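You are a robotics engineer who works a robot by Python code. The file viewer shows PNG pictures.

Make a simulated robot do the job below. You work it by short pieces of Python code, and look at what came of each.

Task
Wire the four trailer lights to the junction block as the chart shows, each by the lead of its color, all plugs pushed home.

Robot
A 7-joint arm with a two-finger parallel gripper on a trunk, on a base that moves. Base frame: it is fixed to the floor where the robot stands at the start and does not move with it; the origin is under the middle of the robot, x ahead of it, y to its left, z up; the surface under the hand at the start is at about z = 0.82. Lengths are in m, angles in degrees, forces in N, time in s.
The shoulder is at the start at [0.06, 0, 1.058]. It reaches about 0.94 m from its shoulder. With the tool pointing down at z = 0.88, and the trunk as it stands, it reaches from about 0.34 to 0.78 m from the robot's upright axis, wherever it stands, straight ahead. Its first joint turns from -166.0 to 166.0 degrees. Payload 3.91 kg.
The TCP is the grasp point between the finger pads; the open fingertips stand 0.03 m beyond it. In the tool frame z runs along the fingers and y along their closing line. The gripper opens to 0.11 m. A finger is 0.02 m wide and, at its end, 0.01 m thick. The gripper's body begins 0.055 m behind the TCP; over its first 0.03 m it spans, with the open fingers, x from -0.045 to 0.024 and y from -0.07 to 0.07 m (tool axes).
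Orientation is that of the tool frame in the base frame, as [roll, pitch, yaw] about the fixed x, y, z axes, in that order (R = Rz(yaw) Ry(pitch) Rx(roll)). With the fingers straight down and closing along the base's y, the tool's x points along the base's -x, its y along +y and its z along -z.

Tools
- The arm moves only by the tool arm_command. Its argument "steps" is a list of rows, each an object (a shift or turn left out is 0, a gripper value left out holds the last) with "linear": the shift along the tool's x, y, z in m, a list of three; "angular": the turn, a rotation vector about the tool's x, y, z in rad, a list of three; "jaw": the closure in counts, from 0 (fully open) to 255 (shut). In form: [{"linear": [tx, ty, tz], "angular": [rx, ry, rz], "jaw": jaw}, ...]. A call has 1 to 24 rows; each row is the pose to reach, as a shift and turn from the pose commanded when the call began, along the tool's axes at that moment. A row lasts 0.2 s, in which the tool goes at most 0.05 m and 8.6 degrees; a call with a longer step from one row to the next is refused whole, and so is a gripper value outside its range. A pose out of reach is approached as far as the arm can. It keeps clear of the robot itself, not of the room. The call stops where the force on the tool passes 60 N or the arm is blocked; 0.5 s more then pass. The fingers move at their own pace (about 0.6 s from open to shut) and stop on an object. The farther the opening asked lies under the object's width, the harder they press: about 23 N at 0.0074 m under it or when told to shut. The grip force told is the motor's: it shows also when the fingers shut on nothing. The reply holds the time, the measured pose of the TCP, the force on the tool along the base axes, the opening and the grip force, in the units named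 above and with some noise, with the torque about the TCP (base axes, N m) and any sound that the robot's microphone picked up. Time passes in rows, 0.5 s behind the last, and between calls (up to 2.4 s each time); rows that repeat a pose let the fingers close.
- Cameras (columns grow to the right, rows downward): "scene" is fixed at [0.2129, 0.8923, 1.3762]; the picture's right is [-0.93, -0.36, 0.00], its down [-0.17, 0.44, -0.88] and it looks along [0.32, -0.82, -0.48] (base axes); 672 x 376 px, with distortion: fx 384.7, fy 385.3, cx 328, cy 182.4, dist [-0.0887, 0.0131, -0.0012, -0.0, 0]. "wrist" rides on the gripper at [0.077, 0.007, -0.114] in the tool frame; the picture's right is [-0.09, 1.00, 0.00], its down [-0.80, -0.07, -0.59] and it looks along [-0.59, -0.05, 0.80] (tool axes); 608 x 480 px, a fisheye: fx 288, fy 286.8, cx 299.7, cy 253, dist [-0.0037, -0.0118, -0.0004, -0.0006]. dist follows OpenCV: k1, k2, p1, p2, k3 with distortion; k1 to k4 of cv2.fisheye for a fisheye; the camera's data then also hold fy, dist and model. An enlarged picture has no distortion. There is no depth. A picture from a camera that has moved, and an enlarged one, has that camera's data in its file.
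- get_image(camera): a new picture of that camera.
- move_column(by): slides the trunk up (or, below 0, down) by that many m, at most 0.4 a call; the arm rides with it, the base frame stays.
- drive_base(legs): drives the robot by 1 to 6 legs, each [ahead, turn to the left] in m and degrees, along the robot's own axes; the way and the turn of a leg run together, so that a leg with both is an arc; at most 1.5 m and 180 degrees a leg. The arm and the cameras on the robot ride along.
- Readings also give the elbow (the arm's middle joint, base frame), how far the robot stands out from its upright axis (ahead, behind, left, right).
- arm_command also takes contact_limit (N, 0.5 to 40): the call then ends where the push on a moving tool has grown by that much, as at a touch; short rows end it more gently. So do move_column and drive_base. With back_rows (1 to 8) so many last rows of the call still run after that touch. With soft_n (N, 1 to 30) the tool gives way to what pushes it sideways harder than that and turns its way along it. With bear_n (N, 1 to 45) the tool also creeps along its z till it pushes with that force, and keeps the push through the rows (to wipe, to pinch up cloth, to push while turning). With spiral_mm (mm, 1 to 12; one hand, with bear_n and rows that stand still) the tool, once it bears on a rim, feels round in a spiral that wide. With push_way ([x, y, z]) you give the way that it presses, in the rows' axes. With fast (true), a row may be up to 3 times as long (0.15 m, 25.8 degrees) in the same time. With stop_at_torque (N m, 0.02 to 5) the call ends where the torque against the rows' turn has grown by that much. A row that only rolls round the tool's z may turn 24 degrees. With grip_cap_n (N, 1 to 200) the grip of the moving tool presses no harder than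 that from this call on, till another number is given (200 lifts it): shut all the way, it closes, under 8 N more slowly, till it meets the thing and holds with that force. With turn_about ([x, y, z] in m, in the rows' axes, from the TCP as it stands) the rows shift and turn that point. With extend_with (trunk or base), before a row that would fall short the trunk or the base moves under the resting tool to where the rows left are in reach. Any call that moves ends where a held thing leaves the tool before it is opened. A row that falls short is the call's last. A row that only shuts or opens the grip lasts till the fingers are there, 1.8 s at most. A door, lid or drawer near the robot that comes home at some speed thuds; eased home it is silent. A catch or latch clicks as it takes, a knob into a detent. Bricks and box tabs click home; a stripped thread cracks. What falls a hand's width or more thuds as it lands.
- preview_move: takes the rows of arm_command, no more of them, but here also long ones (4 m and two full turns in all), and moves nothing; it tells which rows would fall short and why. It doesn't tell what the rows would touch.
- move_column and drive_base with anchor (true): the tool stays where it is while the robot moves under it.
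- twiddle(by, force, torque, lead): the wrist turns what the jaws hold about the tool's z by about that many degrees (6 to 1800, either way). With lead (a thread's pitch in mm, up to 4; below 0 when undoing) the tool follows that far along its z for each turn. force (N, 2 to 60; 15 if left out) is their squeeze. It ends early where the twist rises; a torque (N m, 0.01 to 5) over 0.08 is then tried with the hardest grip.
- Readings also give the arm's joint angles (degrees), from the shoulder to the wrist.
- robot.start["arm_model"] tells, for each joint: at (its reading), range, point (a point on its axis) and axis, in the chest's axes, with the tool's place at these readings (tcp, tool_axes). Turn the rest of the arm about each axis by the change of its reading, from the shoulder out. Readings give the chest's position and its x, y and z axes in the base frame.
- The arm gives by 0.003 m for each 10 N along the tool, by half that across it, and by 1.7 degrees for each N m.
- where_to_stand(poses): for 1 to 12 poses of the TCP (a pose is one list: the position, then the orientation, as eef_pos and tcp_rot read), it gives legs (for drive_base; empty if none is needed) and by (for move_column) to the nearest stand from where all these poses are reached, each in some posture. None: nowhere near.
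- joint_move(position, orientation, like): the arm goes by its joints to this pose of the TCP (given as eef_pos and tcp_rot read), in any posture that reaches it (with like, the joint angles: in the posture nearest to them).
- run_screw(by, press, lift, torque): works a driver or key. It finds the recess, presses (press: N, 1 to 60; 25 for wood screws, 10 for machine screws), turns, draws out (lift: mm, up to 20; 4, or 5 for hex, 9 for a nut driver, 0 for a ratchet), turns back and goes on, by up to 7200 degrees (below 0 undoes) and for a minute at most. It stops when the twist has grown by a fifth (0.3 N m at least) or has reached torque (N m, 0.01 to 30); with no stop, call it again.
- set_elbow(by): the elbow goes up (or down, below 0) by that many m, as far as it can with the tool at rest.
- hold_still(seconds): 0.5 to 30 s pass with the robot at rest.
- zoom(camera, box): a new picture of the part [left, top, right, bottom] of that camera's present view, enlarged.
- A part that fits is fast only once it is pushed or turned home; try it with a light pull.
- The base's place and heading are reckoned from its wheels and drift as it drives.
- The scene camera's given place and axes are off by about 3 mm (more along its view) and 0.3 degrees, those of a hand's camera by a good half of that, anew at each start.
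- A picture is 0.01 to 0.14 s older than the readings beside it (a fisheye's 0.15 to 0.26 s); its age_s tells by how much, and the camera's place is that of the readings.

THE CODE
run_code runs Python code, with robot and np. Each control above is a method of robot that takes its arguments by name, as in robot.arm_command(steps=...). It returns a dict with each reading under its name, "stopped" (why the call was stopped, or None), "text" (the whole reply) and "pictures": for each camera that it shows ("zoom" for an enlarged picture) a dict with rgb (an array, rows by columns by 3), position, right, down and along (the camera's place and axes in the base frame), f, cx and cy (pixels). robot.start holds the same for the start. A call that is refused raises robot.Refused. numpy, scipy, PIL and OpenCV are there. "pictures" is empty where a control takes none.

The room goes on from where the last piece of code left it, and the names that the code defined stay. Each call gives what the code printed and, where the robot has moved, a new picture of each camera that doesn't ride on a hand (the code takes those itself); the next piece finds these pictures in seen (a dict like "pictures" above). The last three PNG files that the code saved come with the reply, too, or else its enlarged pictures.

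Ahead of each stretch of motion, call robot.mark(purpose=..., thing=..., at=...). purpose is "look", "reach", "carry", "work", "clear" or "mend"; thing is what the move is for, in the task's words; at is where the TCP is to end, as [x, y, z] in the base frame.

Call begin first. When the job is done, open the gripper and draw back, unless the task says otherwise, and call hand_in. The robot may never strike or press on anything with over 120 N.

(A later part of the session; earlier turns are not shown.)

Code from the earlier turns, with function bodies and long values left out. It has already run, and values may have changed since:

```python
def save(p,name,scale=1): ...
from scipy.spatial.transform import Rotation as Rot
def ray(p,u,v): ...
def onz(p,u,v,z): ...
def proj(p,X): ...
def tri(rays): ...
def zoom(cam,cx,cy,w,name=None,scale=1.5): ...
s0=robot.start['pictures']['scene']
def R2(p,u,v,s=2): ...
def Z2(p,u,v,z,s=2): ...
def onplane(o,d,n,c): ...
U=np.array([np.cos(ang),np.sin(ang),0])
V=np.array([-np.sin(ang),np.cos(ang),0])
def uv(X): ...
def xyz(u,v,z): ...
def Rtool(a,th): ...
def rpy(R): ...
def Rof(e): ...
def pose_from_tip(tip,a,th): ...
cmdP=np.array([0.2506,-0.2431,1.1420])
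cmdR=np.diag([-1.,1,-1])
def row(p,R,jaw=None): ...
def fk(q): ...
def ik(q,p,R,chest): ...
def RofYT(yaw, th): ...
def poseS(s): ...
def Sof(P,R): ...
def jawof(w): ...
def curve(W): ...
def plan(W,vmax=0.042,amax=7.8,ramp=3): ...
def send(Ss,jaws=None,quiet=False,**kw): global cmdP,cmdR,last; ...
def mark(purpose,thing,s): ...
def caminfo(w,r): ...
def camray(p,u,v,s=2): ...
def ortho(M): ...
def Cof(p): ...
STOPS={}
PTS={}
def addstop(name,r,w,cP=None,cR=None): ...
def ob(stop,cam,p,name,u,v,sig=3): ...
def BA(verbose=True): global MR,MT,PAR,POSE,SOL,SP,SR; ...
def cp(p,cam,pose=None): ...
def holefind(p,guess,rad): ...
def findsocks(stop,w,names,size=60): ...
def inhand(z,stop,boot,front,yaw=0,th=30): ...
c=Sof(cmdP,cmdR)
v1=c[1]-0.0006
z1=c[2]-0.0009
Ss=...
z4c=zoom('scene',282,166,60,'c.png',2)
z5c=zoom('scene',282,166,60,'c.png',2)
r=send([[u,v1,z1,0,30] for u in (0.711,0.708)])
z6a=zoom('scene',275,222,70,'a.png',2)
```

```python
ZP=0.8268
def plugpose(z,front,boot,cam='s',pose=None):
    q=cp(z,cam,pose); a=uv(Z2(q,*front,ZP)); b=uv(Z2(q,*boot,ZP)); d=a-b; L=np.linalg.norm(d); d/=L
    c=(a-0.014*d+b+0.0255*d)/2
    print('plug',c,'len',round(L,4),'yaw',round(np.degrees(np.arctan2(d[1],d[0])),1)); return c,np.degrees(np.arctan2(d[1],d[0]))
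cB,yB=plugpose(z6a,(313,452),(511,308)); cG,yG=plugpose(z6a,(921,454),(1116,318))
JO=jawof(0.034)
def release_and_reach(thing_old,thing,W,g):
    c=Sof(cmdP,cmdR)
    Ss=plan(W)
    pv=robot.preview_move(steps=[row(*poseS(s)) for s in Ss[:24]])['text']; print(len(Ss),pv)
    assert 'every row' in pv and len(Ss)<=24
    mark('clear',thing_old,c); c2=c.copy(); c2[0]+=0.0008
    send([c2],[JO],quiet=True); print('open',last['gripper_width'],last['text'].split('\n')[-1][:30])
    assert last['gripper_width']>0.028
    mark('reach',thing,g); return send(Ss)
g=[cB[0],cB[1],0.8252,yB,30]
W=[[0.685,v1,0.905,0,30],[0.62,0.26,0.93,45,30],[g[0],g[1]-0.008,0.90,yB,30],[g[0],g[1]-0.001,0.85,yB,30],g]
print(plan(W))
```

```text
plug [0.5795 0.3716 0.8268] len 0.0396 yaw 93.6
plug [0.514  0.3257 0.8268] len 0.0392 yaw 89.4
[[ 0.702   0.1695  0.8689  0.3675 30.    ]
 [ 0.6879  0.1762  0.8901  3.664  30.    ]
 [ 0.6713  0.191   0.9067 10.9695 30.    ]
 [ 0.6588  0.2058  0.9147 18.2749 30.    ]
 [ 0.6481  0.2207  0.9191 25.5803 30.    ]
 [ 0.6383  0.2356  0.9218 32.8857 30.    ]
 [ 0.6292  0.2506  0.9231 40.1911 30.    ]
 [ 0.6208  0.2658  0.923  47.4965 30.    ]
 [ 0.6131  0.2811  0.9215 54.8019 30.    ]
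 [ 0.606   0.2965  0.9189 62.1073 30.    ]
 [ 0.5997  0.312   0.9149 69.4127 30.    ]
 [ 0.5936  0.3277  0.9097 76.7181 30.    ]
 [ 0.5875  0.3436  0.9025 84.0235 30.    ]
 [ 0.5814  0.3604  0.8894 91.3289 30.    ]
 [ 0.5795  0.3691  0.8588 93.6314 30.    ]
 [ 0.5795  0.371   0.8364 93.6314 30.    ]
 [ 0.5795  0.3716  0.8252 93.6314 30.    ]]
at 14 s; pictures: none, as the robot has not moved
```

```python
def plan(W,vmax=0.042,amax=7.9,ramp=3,endw=(0.13,0.33,0.58,0.82)):
    S=curve([Sof(cmdP,cmdR)]+list(W)); PR=[poseS(s) for s in S]
    c=[0]
    for (p0,R0),(p1,R1) in zip(PR[:-1],PR[1:]):
        c.append(c[-1]+max(np.linalg.norm(p1-p0)/vmax,np.degrees(Rot.from_matrix(R1@R0.T).magnitude())/amax,1e-9))
    c=np.array(c); n=1
    while True:
        w=np.array([min(1,(i+1)/(ramp+.0),endw[n-1-i] if n-1-i<len(endw) else 1) for i in range(n)])
        if w.sum()>=c[-1]: break
        n+=1
    cs=np.cumsum(w)/w.sum()*c[-1]
    return np.array([[np.interp(x,c,S[:,j]) for j in range(5)] for x in cs])
def szoom(s,name,w=60):
    u,v=proj(cp(s0,'s'),xyz(*s[:3]))[0]; return zoom('scene',u,v,w,name,2)
r=release_and_reach('brown plug in port 1','brown lead, left plug',W,g)
if r['ft_force'][2]<4 and not r['stopped']: r=send([g],[255])
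z7a=zoom('wrist',303,215,120,'a.png',2); z7c=szoom(g,'c.png')
```

```text
17 every row is in reach
open 0.0337 chest axes: [[1.0, 0.0, -0.000
t 18.3 cmd [ 0.5795  0.3716  0.8252 93.6314 30.    ] meas [ 0.5789  0.3716  0.8252 93.4    29.9   ] F [-1.5  0.   0. ] w 0.0337 0.1 q [11.3, 56.3, 32.5, 87.3, 3.5, 31.7, -75.6] []
t 18.9 cmd [ 0.5795  0.3716  0.8252 93.6314 30.    ] meas [ 0.5789  0.3717  0.8253 93.4    29.9   ] F [-0.1 -0.8  0.3] w 0.0127 22.5 q [11.2, 56.3, 32.5, 87.2, 3.5, 31.7, -75.6] []
at 19 s; pictures: scene, a.png, c.png
```

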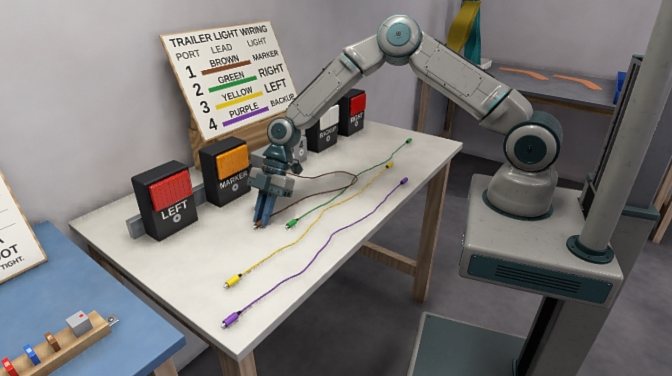

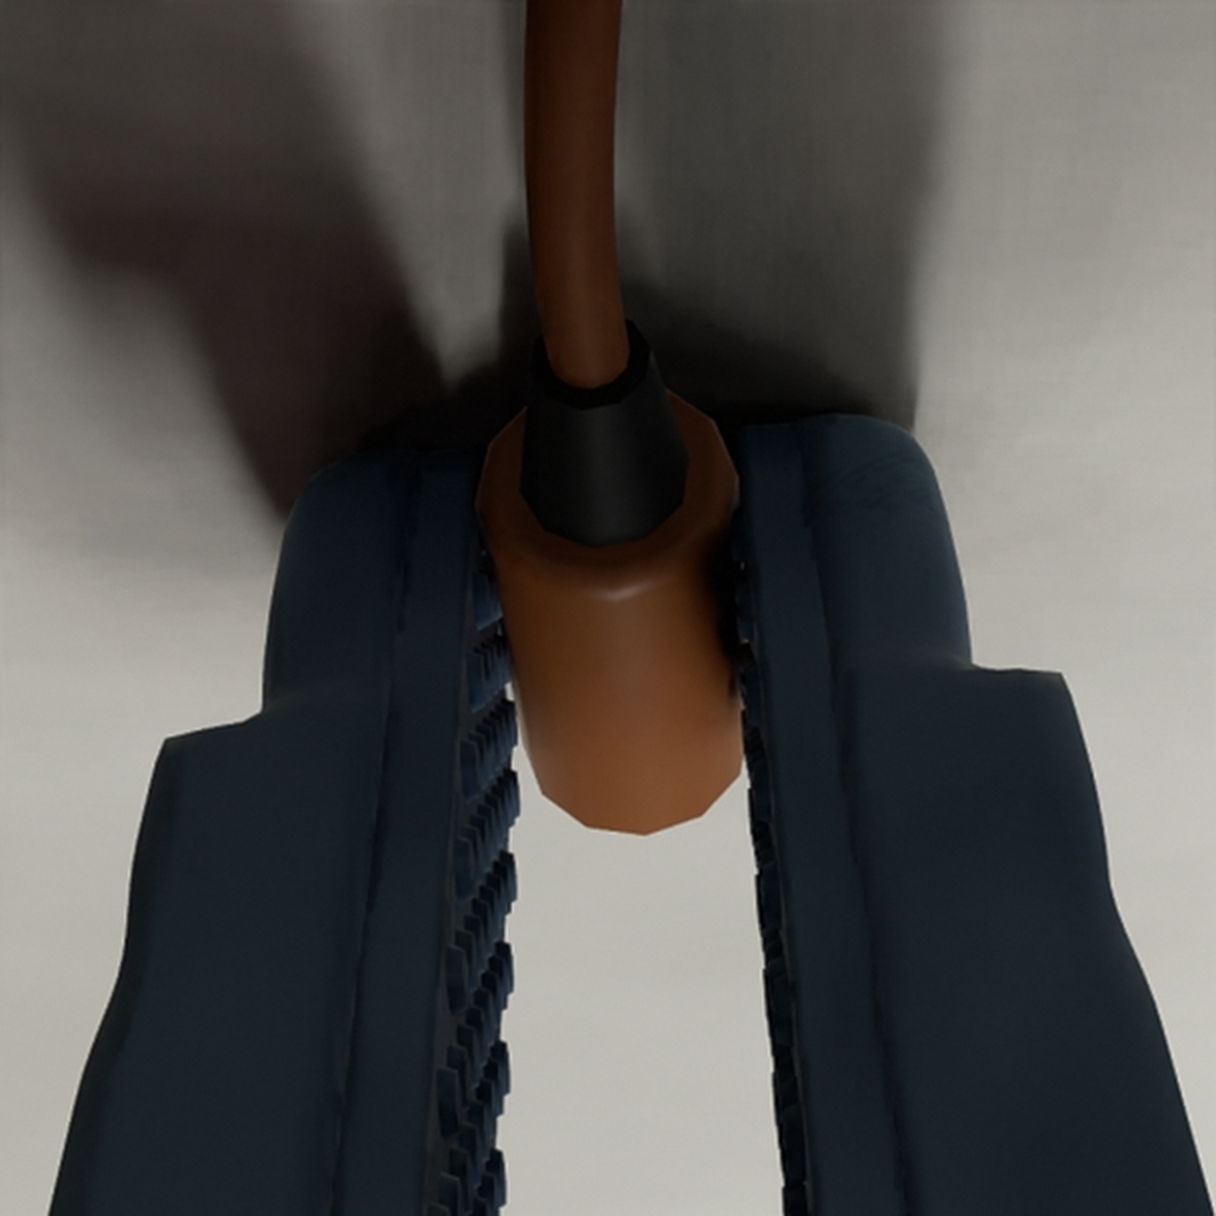

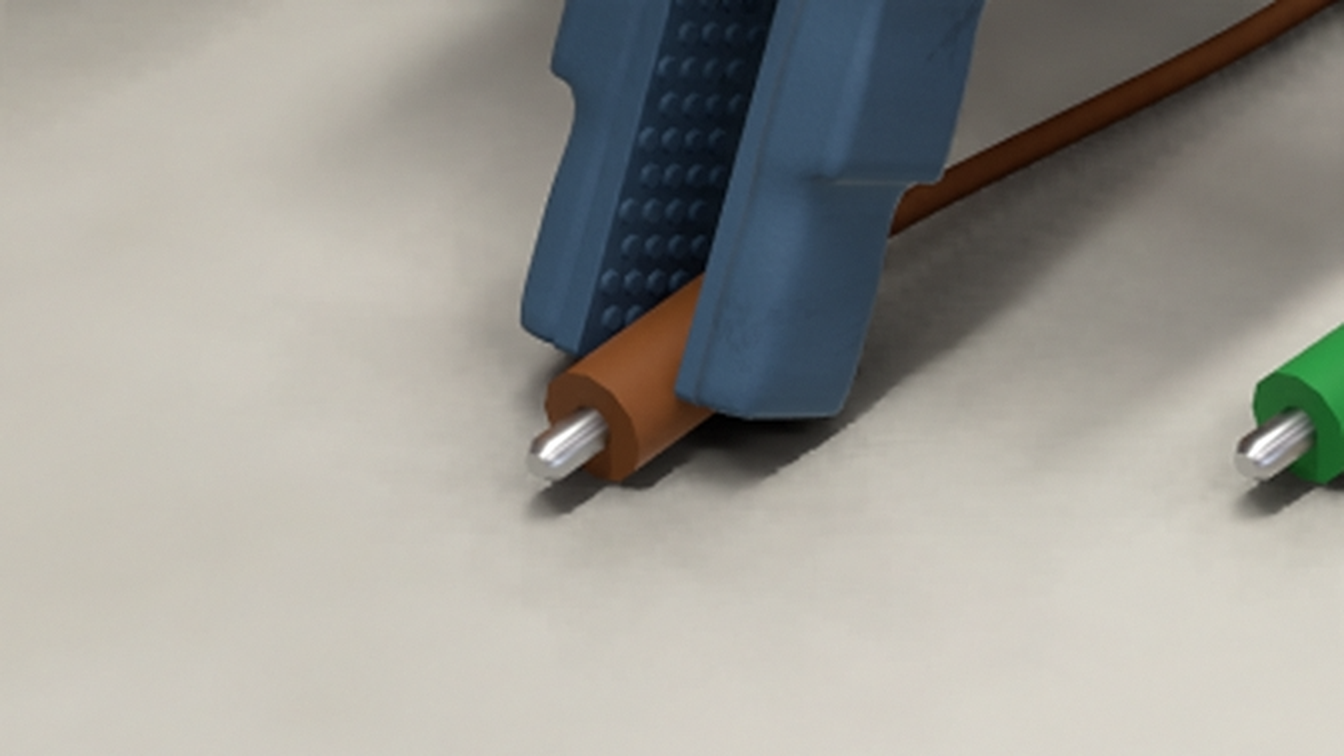

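```python
def carry(thing,W,stop,sock):
    Ss=plan(W); pv=robot.preview_move(steps=[row(*poseS(s)) for s in Ss[:24]])['text']; print(len(Ss),pv)
    assert 'every row' in pv and len(Ss)<=24
    mark('carry',thing,W[-1]); r=send(Ss)
    w=robot.get_image(camera='wrist')['pictures']['wrist']; addstop(stop,r,w,cmdP,cmdR)
    za=zoom('wrist',303,215,120,'a.png',2); zc=szoom([0.69,W[-1][1],0.868],'c.png',70)
    q=cp(za,'w',STOPS[stop][:2]); g=proj(q,PTS[sock])[0]; h=holefind(za,g,48); print('hole pred',g*2+.5,'found',h)
    return w,za,zc,h
tgt=[0.677,0.3192,0.8576,0,30]
w8,z8a,z8c,h8=carry('brown lead plug to MARKER light',[[0.580,0.369,0.865,90,30],[0.625,0.33,0.872,25,30],[0.655,0.3192,0.859,0,30],tgt],'8','MARKER')
```

```text
16 every row is in reach
t 22.5 cmd [ 0.677   0.3192  0.8576  0.     30.    ] meas [ 0.6771  0.3195  0.8565  0.2    29.9   ] F [ 0.3 -0.7 -0.1] w 0.0129 23.3 q [-39.6, 54.9, -36.8, 85.7, 31.6, 22.8, 10.6] []
8 [array([ 0.6771,  0.3195,  0.8565,  0.2   , 29.9   ]), array([ 0.6771,  0.3188,  0.8572,  0.0046, 29.9309]), array([ 0.677 ,  0.3192,  0.8576,  0.    , 30.    ])]
hole pred [654.4219 954.8777] found (array([659.6689, 952.1769]), (np.int32(48), np.int32(43), np.int32(1492)))
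at 23 s; pictures: scene, a.png, c.png
```

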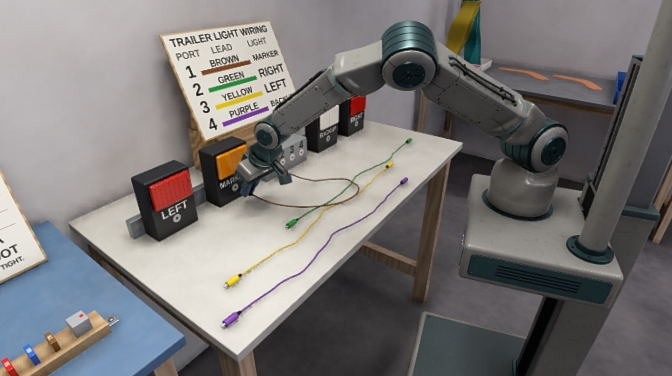

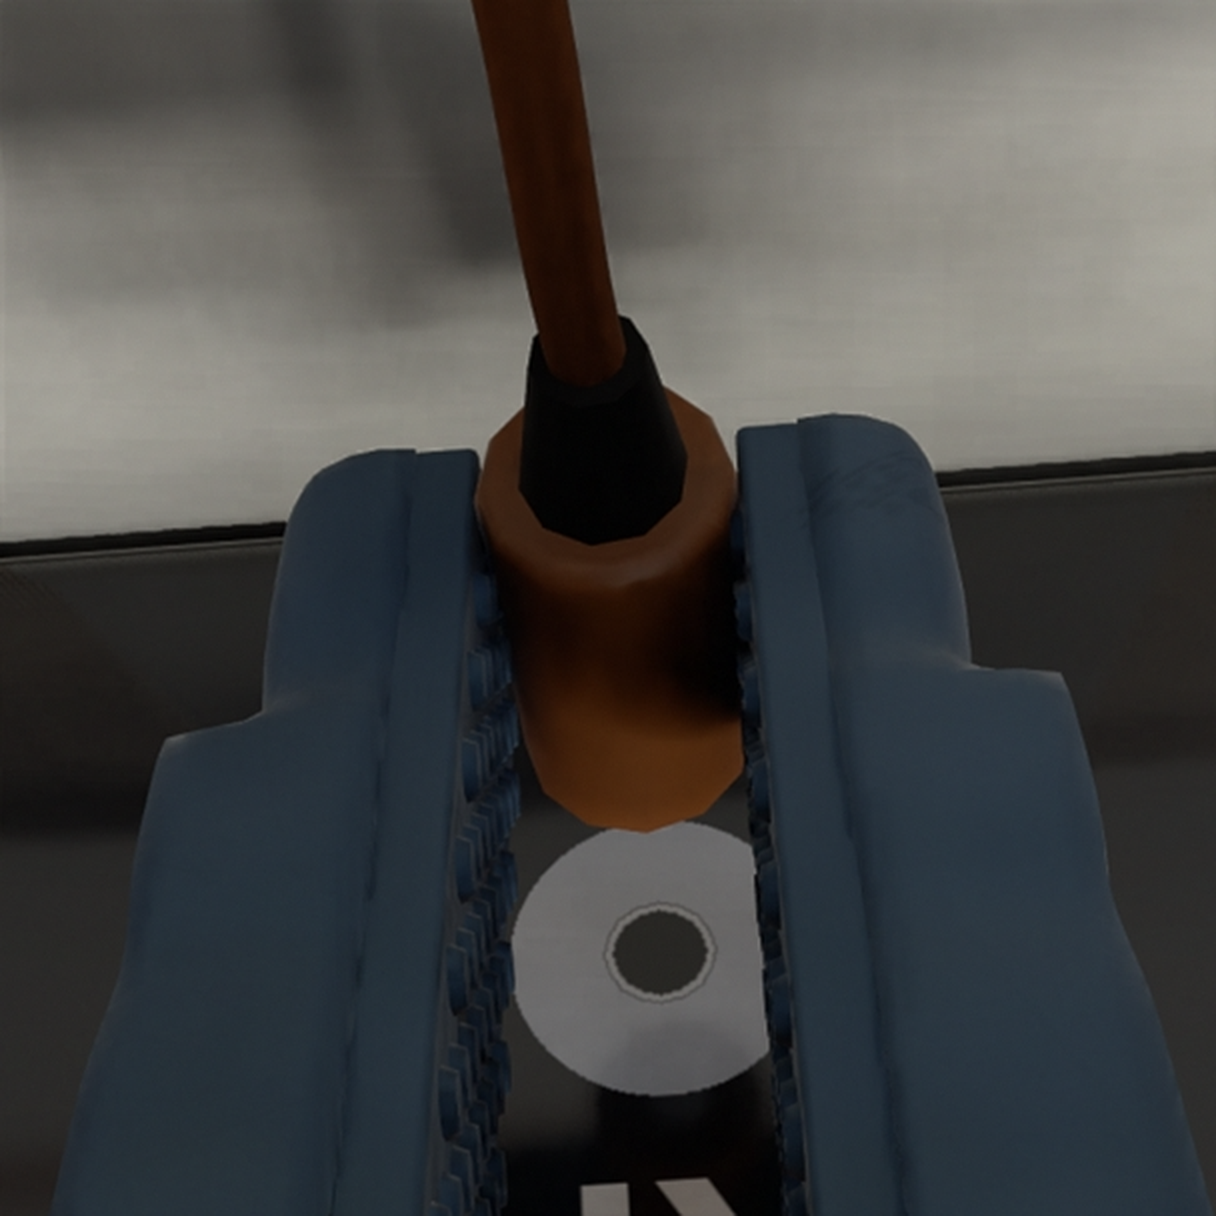

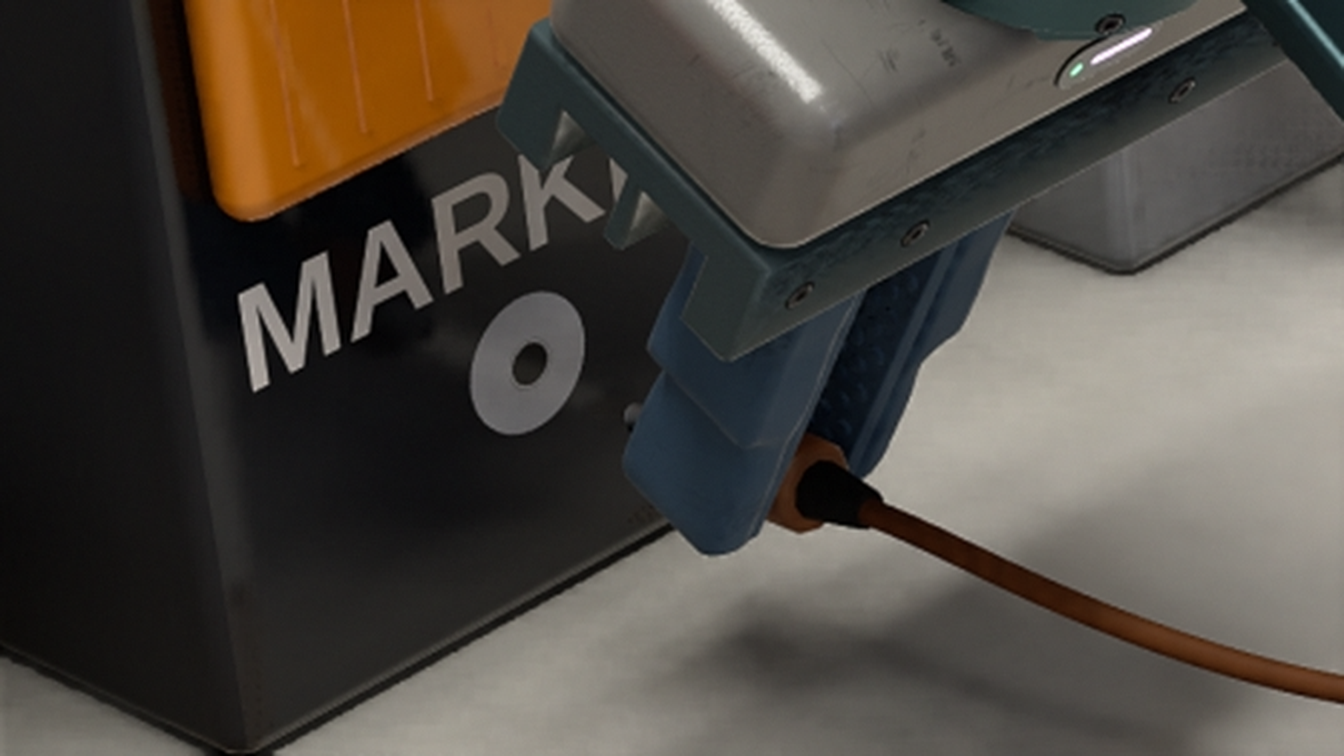

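```python
def align(stop,za,hole,boot,front):
    P,R=STOPS[stop][:2]; q=cp(za,'w',(P,R)); s=Sof(P,R)
    H=uv(onplane(*R2(q,*hole),U,0.722)); zp=s[2]+0.0019
    B=uv(Z2(q,*boot,zp)); F=uv(Z2(q,*front,zp+0.0069))
    print('tip',s,'hole',H,'boot',B,'front',F,'dv',round(H[1]-(s[1]+F[1]+0.0003)/2,4),'dz',round(H[2]-zp,4),'front ahead',round(F[0]-s[0],4),'len',round(F[0]-B[0],4))
    return H[1]-(s[1]+F[1]+0.0003)/2,H[2]-zp
def insert(thing,dv,dz,uend=0.7155,th=30):
    c=Sof(cmdP,cmdR); v=c[1]+dv; z=c[2]+dz
    Ss=[[0.682,(c[1]+v)/2,(c[2]+z)/2,0,th]]+[[u,v,z,0,th] for u in [0.687,0.692,0.697]+list(np.linspace(0.701,uend,6))]
    mark('work','push '+thing,[0.709,v,z,0,th])
    r=send(Ss,contact_limit=24); snap='snap' in r['text']; print(r['text'].split('\n')[-1])
    if snap and not r['stopped']: pull(thing)
    return snap
def pull(thing):
    c=Sof(cmdP,cmdR); um=Sof(np.array(last['eef_pos']),Rof(last['tcp_rot']))[0]
    Ss=[np.r_[u,c[1:]] for u in (um+0.002,um-0.0014)]
    mark('work','light pull on '+thing,Ss[-1]); r=send(Ss); print(r['text'].split('\n')[-1][:20])
dv,dz=align('8',z8a,h8[0],(586,355),(635,832))
assert abs(dv)<0.002 and abs(dz)<0.002
insert('brown plug in MARKER light',dv,dz)
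z9a=zoom('wrist',303,215,120,'a.png',1); z9c=szoom([0.69,0.319,0.868],'c.png',70)
z9b=zoom('scene',335,185,180,'b.png',2)
```

```text
tip [ 0.677   0.3192  0.8571  0.0682 29.9436] hole [0.722  0.3192 0.8593] boot [0.652 0.319 0.859] front [0.6899 0.3189 0.8659] dv -0.0 dz 0.0003 front ahead 0.0129 len 0.0379
t 25.1 cmd [ 0.7155  0.3192  0.8579  0.     30.    ] meas [ 0.7074  0.3199  0.8591  0.0027 29.1003] F [-16.4  -2.5   1.7] w 0.0126 23.6 q [-35.9, 58.5, -36.9, 77.2, 30.9, 28.0, 11.5] []
heard: snap
t 25.9 cmd [ 0.706   0.3192  0.8579  0.     30.    ] meas [ 0.7088  0.3192  0.859   0.     30.3   ] F [ 3.1  1.7 -0.2] w 0.0126 22.8 q [-36.5, 57.8, -36.5, 79.1, 31.1, 25.5, 11.0] []
chest axes: [[1.0, -
at 26 s; pictures: scene, a.png, c.png, b.png
```

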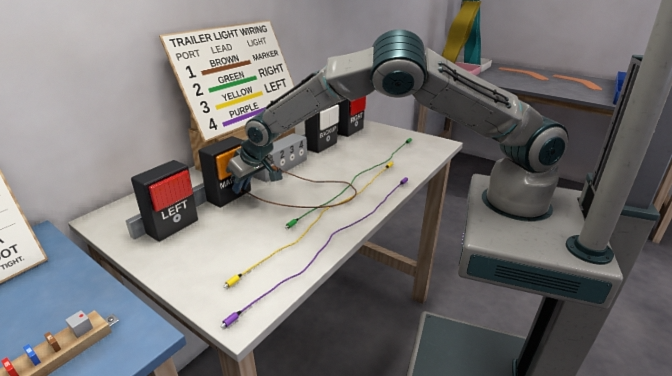

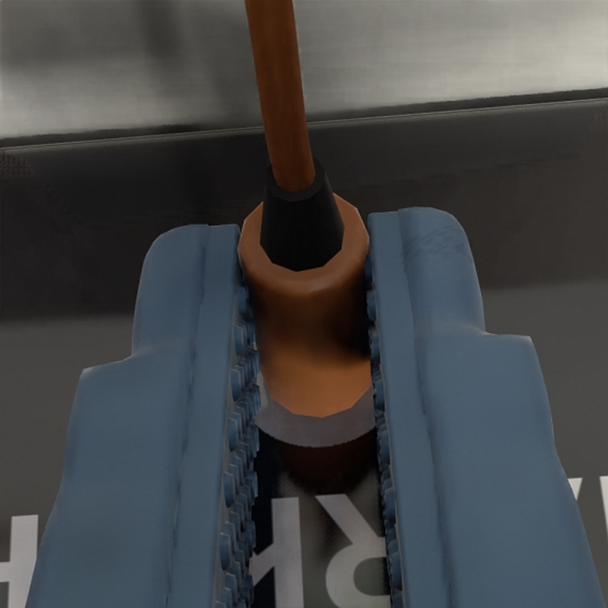

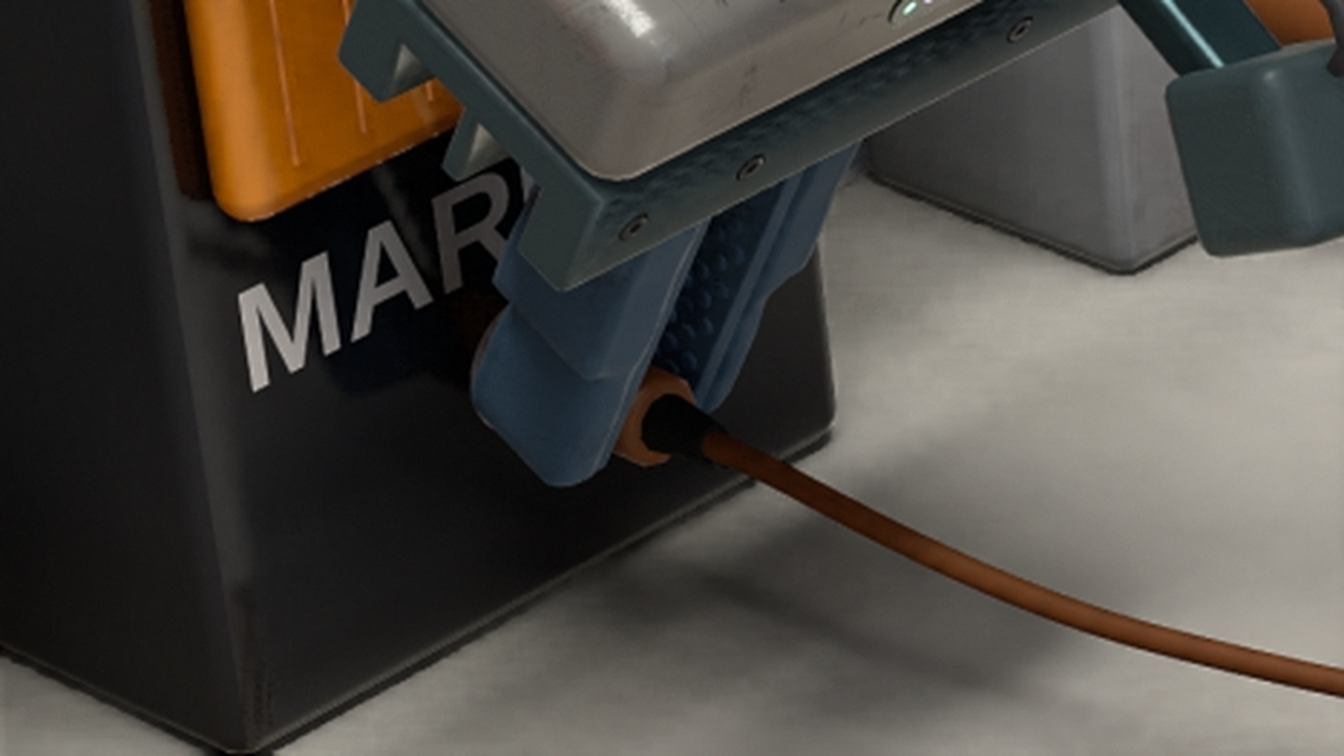

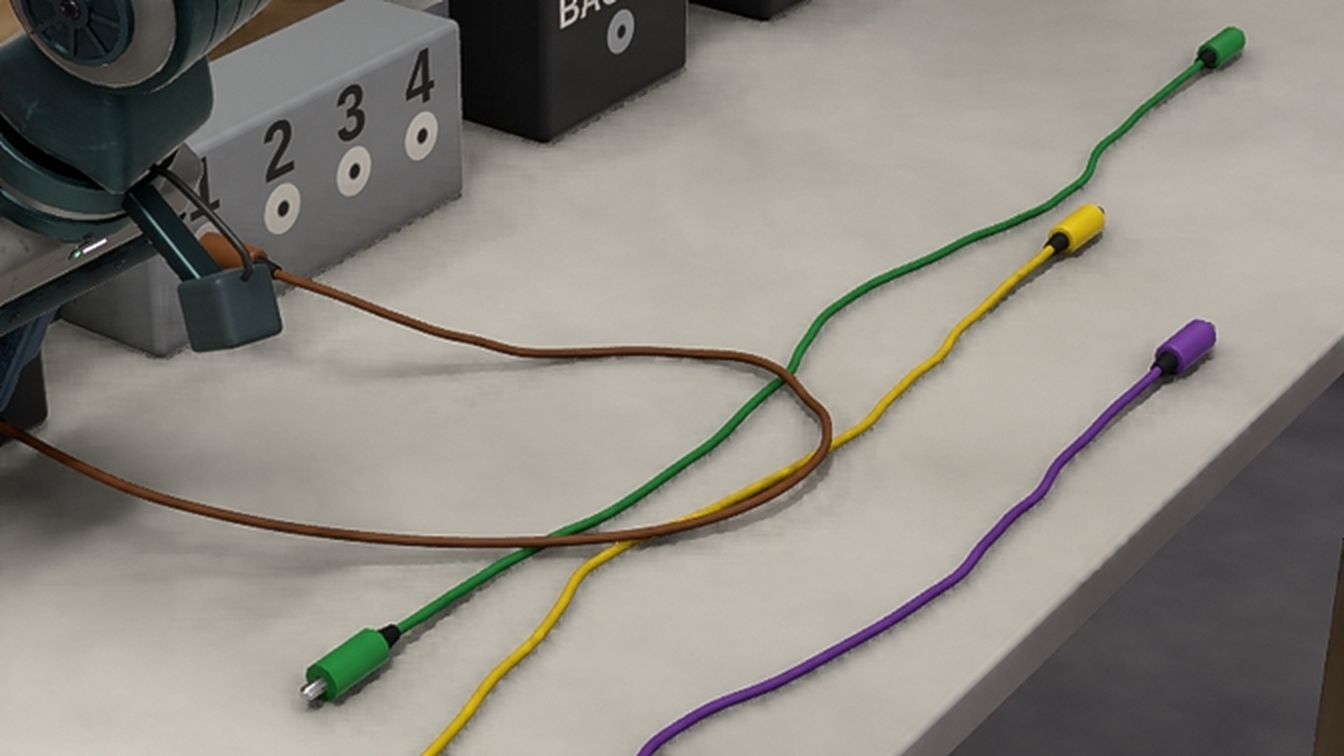

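```python
q=cp(z9b,'s')
print('brown',[uv(Z2(q,*a,0.826))[:2].round(3) for a in [(520,352),(650,351),(750,358),(790,378),(828,435),(780,488),(700,523),(550,542)]])
print('green',[uv(Z2(q,*a,0.822))[:2].round(3) for a in [(550,540),(720,440),(820,322),(900,272),(1050,205),(1100,150)]])
cG,yG=plugpose(z9b,(321,683),(396,629))
g=[cG[0],cG[1],0.8252,90,30]
W=[[0.68,0.319,0.90,0,30],[0.58,0.32,0.925,45,30],[g[0],g[1]-0.005,0.90,90,30],[g[0],g[1]-0.001,0.85,90,30],g]
def release_and_reach(thing_old,thing,W,g):
    c=Sof(cmdP,cmdR)
    Ss=plan(W)
    pv=robot.preview_move(steps=[row(*poseS(s)) for s in Ss[:24]])['text']; print(len(Ss),pv)
    assert 'every row' in pv and len(Ss)<=24
    c2=c.copy(); c2[0]=Sof(np.array(last['eef_pos']),Rof(last['tcp_rot']))[0]-0.0005; mark('clear',thing_old,c2)
    send([c2],[JO],quiet=True); print('open',last['gripper_width'],last['text'].split('\n')[-1][:30])
    assert last['gripper_width']>0.028
    mark('reach',thing,g); return send(Ss)
r=release_and_reach('brown plug in MARKER light','green lead, left plug',W,g)
if r['ft_force'][2]<4 and not r['stopped']: r=send([g],[255])
z10a=zoom('wrist',303,215,120,'a.png',1); z10c=zoom('scene',270,190,130,'c.png',2)
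```

```text
brown [array([0.603, 0.115]), array([0.56 , 0.084]), array([0.524, 0.065]), array([0.502, 0.07 ]), array([0.466, 0.099]), array([0.459, 0.143]), array([0.469, 0.181]), array([0.506, 0.224])]
green [array([0.511, 0.217]), array([0.501, 0.121]), array([0.522, 0.015]), array([ 0.519, -0.044]), array([ 0.498, -0.142]), array([ 0.508, -0.209])]
plug [0.5142 0.3258 0.8268] len 0.0394 yaw 90.4
17 every row is in reach
open 0.0337 chest axes: [[1.0, -0.0002, 0.
t 30.3 cmd [ 0.5142  0.3258  0.8252 90.     30.    ] meas [ 0.5146  0.3248  0.8245 90.2    30.0003] F [-0.3  0.5 -0.1] w 0.0337 0.1 q [15.5, 47.6, 31.3, 106.8, 16.0, 20.2, -85.4] []
t 30.9 cmd [ 0.5142  0.3258  0.8252 90.     30.    ] meas [ 0.5148  0.3249  0.8245 90.15   30.0006] F [-0.   0.1  0.2] w 0.012 23.0 q [15.4, 47.6, 31.3, 106.8, 16.0, 20.2, -85.4] []
at 31 s; pictures: scene, a.png, c.png
```

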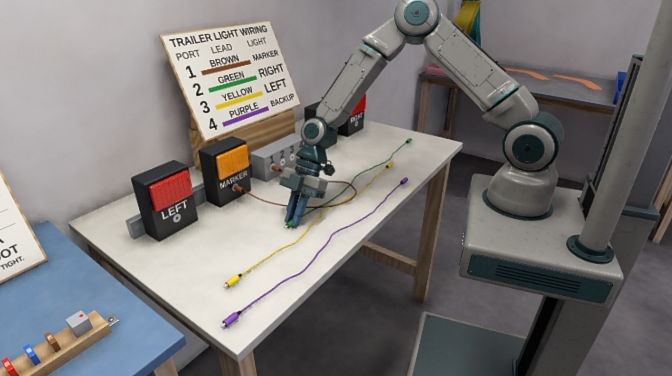

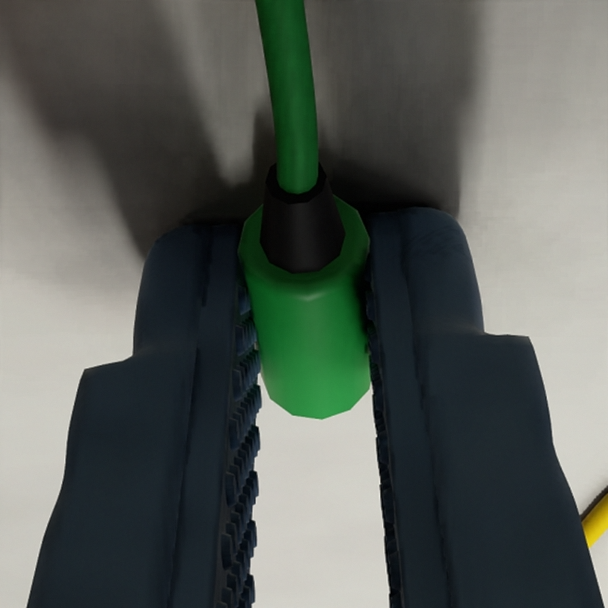

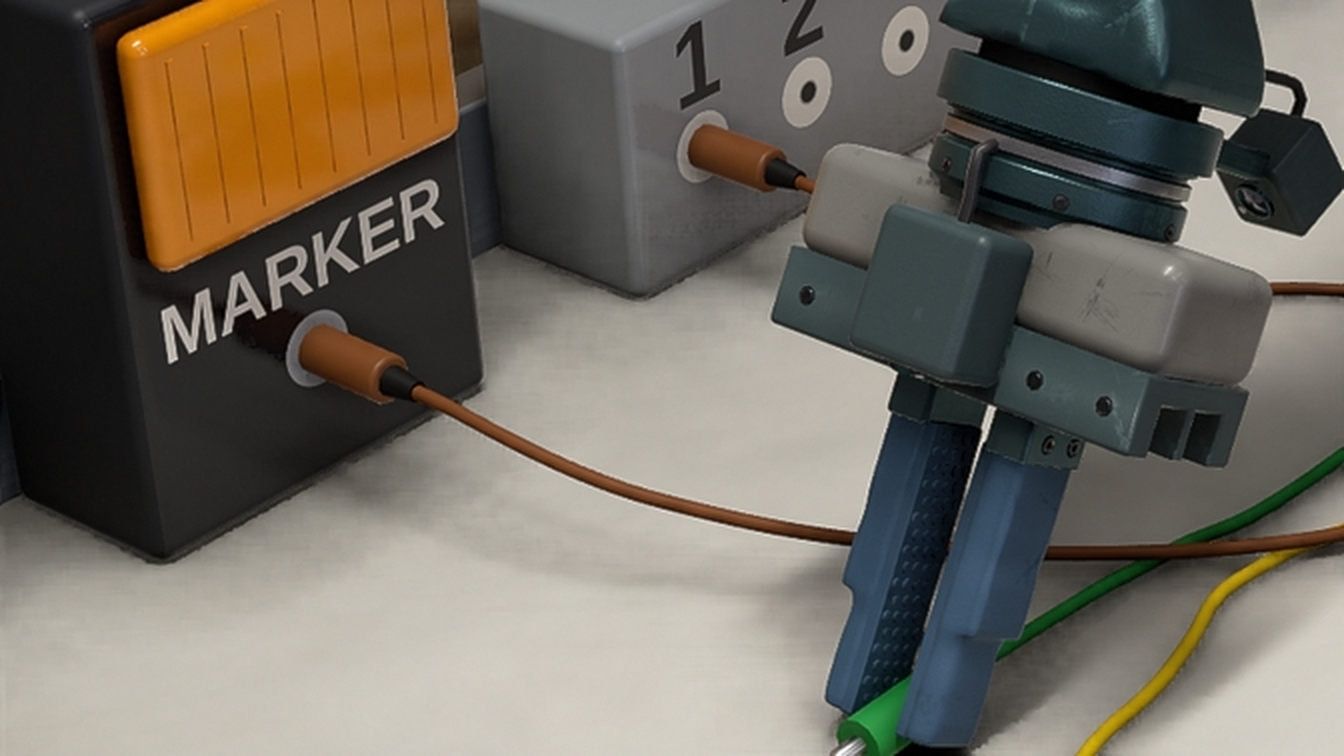

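```python
W=[[0.505,0.325,0.865,91,30],[0.39,0.295,0.89,96,30],[0.38,0.21,0.99,90,30],[0.41,0.14,1.015,72,30]]
Ss=plan(W); pv=robot.preview_move(steps=[row(*poseS(s)) for s in Ss])['text']; print(len(Ss),pv)
assert 'every row' in pv
mark('carry','green lead plug to port 2',[0.677,0.1224,0.8577,0,30])
r=send(Ss)
z11=zoom('scene',335,165,220,'b.png',2)
w11=robot.get_image(camera='wrist')['pictures']['wrist']; save(w11,'a.png',1.5)
```

```text
12 every row is in reach
t 33.8 cmd [ 0.41   0.14   1.015 72.    30.   ] meas [ 0.4095  0.1391  1.0157 72.2    30.2   ] F [-0.8 -0.4 -0.8] w 0.012 22.5 q [62.8, 0.8, 50.6, 134.3, 43.2, 42.5, -101.5] []
at 34 s; pictures: scene, b.png, a.png
```

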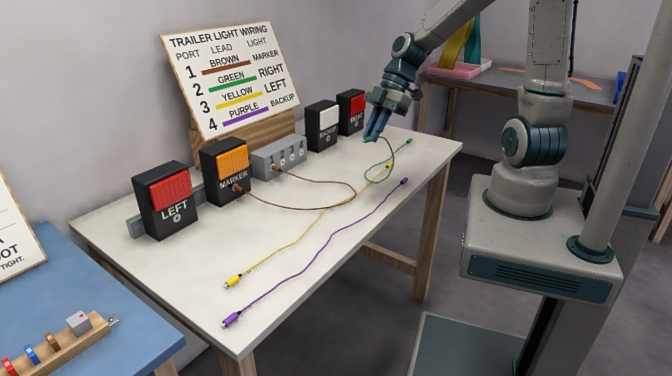

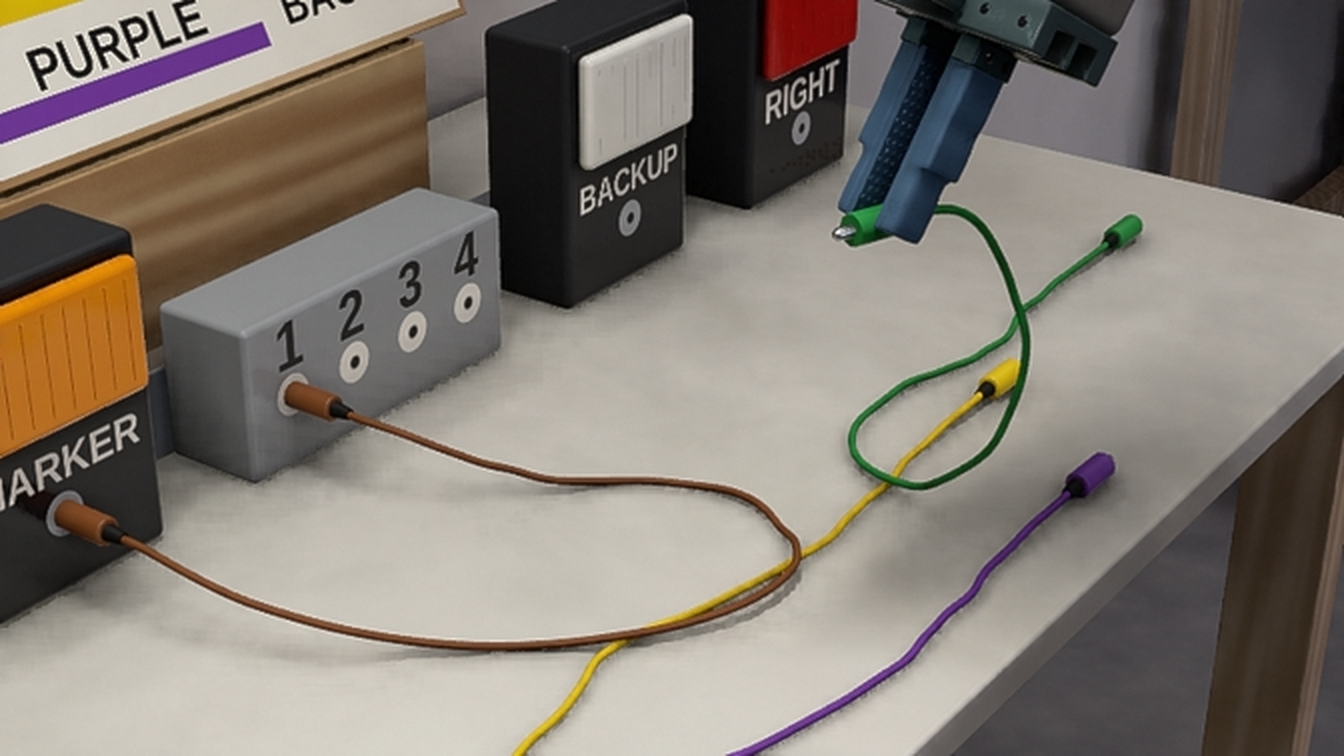

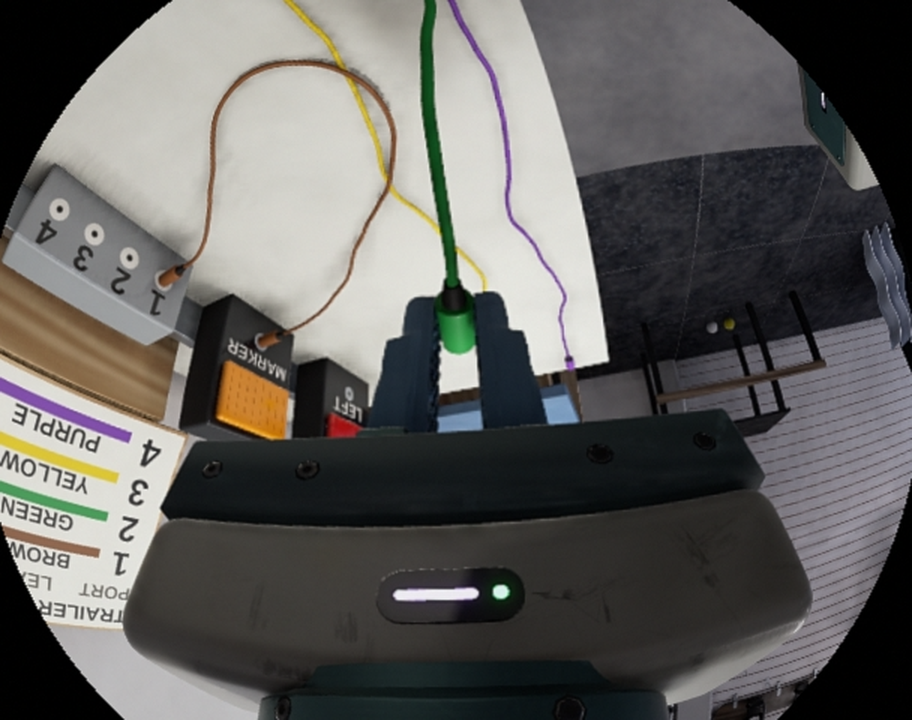

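```python
tgt=[0.677,0.1224,0.8578,0,30]
w12,z12a,z12c,h12=carry('green lead plug to port 2',[[0.52,0.115,1.0,40,30],[0.645,0.1224,0.92,3,30],[0.665,0.1224,0.865,0,30],tgt],'12','2')
```

```text
14 every row is in reach
t 37.1 cmd [ 0.677   0.1224  0.8578  0.     30.    ] meas [ 0.678   0.123   0.8571 -0.0003 29.9003] F [ 0.2 -0.   0. ] w 0.012 22.7 q [-6.9, 41.4, -12.7, 103.2, 11.9, 6.9, 2.8] []
12 [array([ 0.678 ,  0.123 ,  0.8571, -0.0003, 29.9003]), array([ 0.6775,  0.1222,  0.8585, -0.0918, 30.1756]), array([ 0.677 ,  0.1224,  0.8578,  0.    , 30.    ])]
hole pred [652.8169 942.7663] found (array([664.6455, 940.2622]), (np.int32(49), np.int32(43), np.int32(1581)))
at 37 s; pictures: scene, a.png, c.png
```

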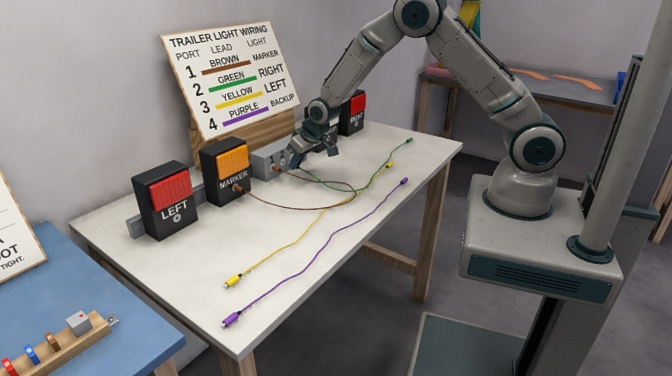

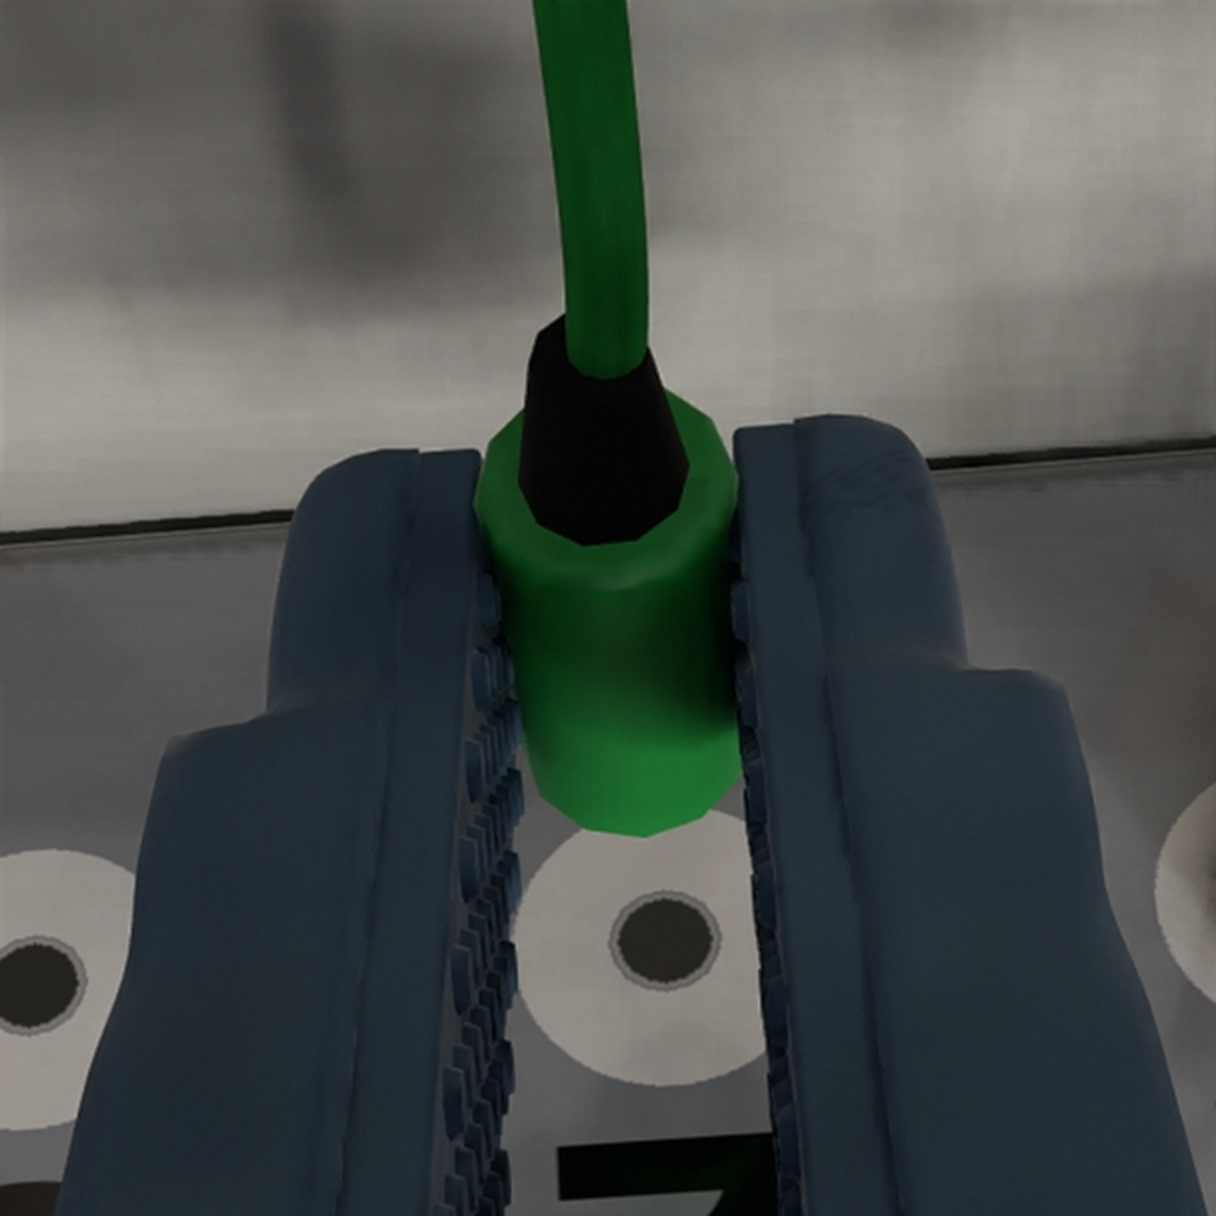

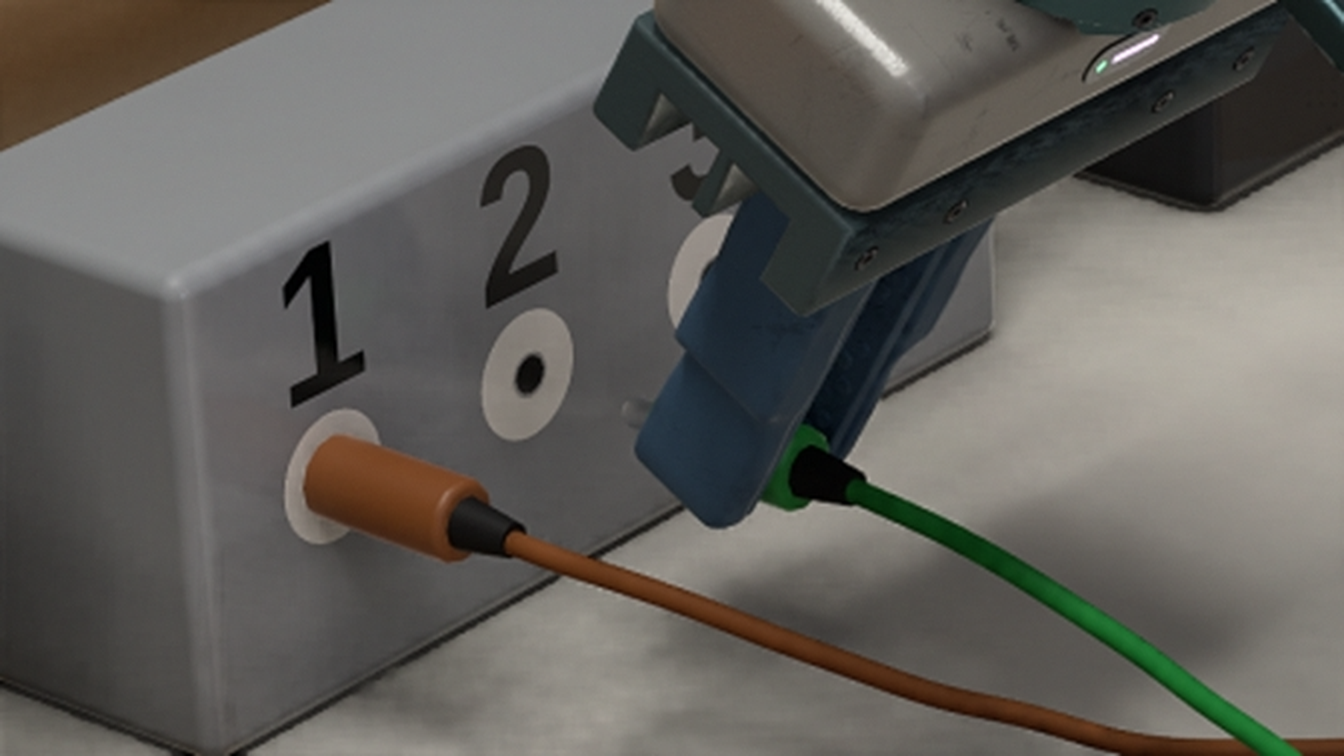

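```python
dv,dz=align('12',z12a,h12[0],(590,355),(632,836))
assert abs(dv)<0.002 and abs(dz)<0.002
insert('green plug in port 2',dv,dz)
z13c=szoom([0.69,0.122,0.868],'c.png',70)
z13b=zoom('scene',380,165,130,'b.png',2)
z13a=szoom([0.511,-0.346,0.827],'a.png',56)
```

```text
tip [ 0.6775  0.1225  0.8578 -0.0307 30.0253] hole [0.722  0.1229 0.8594] boot [0.6524 0.1226 0.8597] front [0.6909 0.122  0.8666] dv 0.0005 dz -0.0003 front ahead 0.0134 len 0.0385
t 39.3 cmd [ 0.7155  0.1229  0.8575  0.     30.    ] meas [ 0.7089  0.1231  0.8575 -0.0514 29.1001] F [-14.9  -1.6   3. ] w 0.012 23.4 q [-5.5, 45.0, -12.6, 95.3, 11.7, 12.2, 2.7] []
heard: snap
t 39.9 cmd [ 0.7075  0.1229  0.8575  0.     30.    ] meas [ 0.7088  0.1233  0.8573  0.1495 29.9006] F [1.1 0.5 0.4] w 0.012 23.0 q [-5.6, 44.5, -12.5, 96.5, 11.7, 10.4, 2.7] []
chest axes: [[1.0, -
at 40 s; pictures: scene, c.png, b.png, a.png
```

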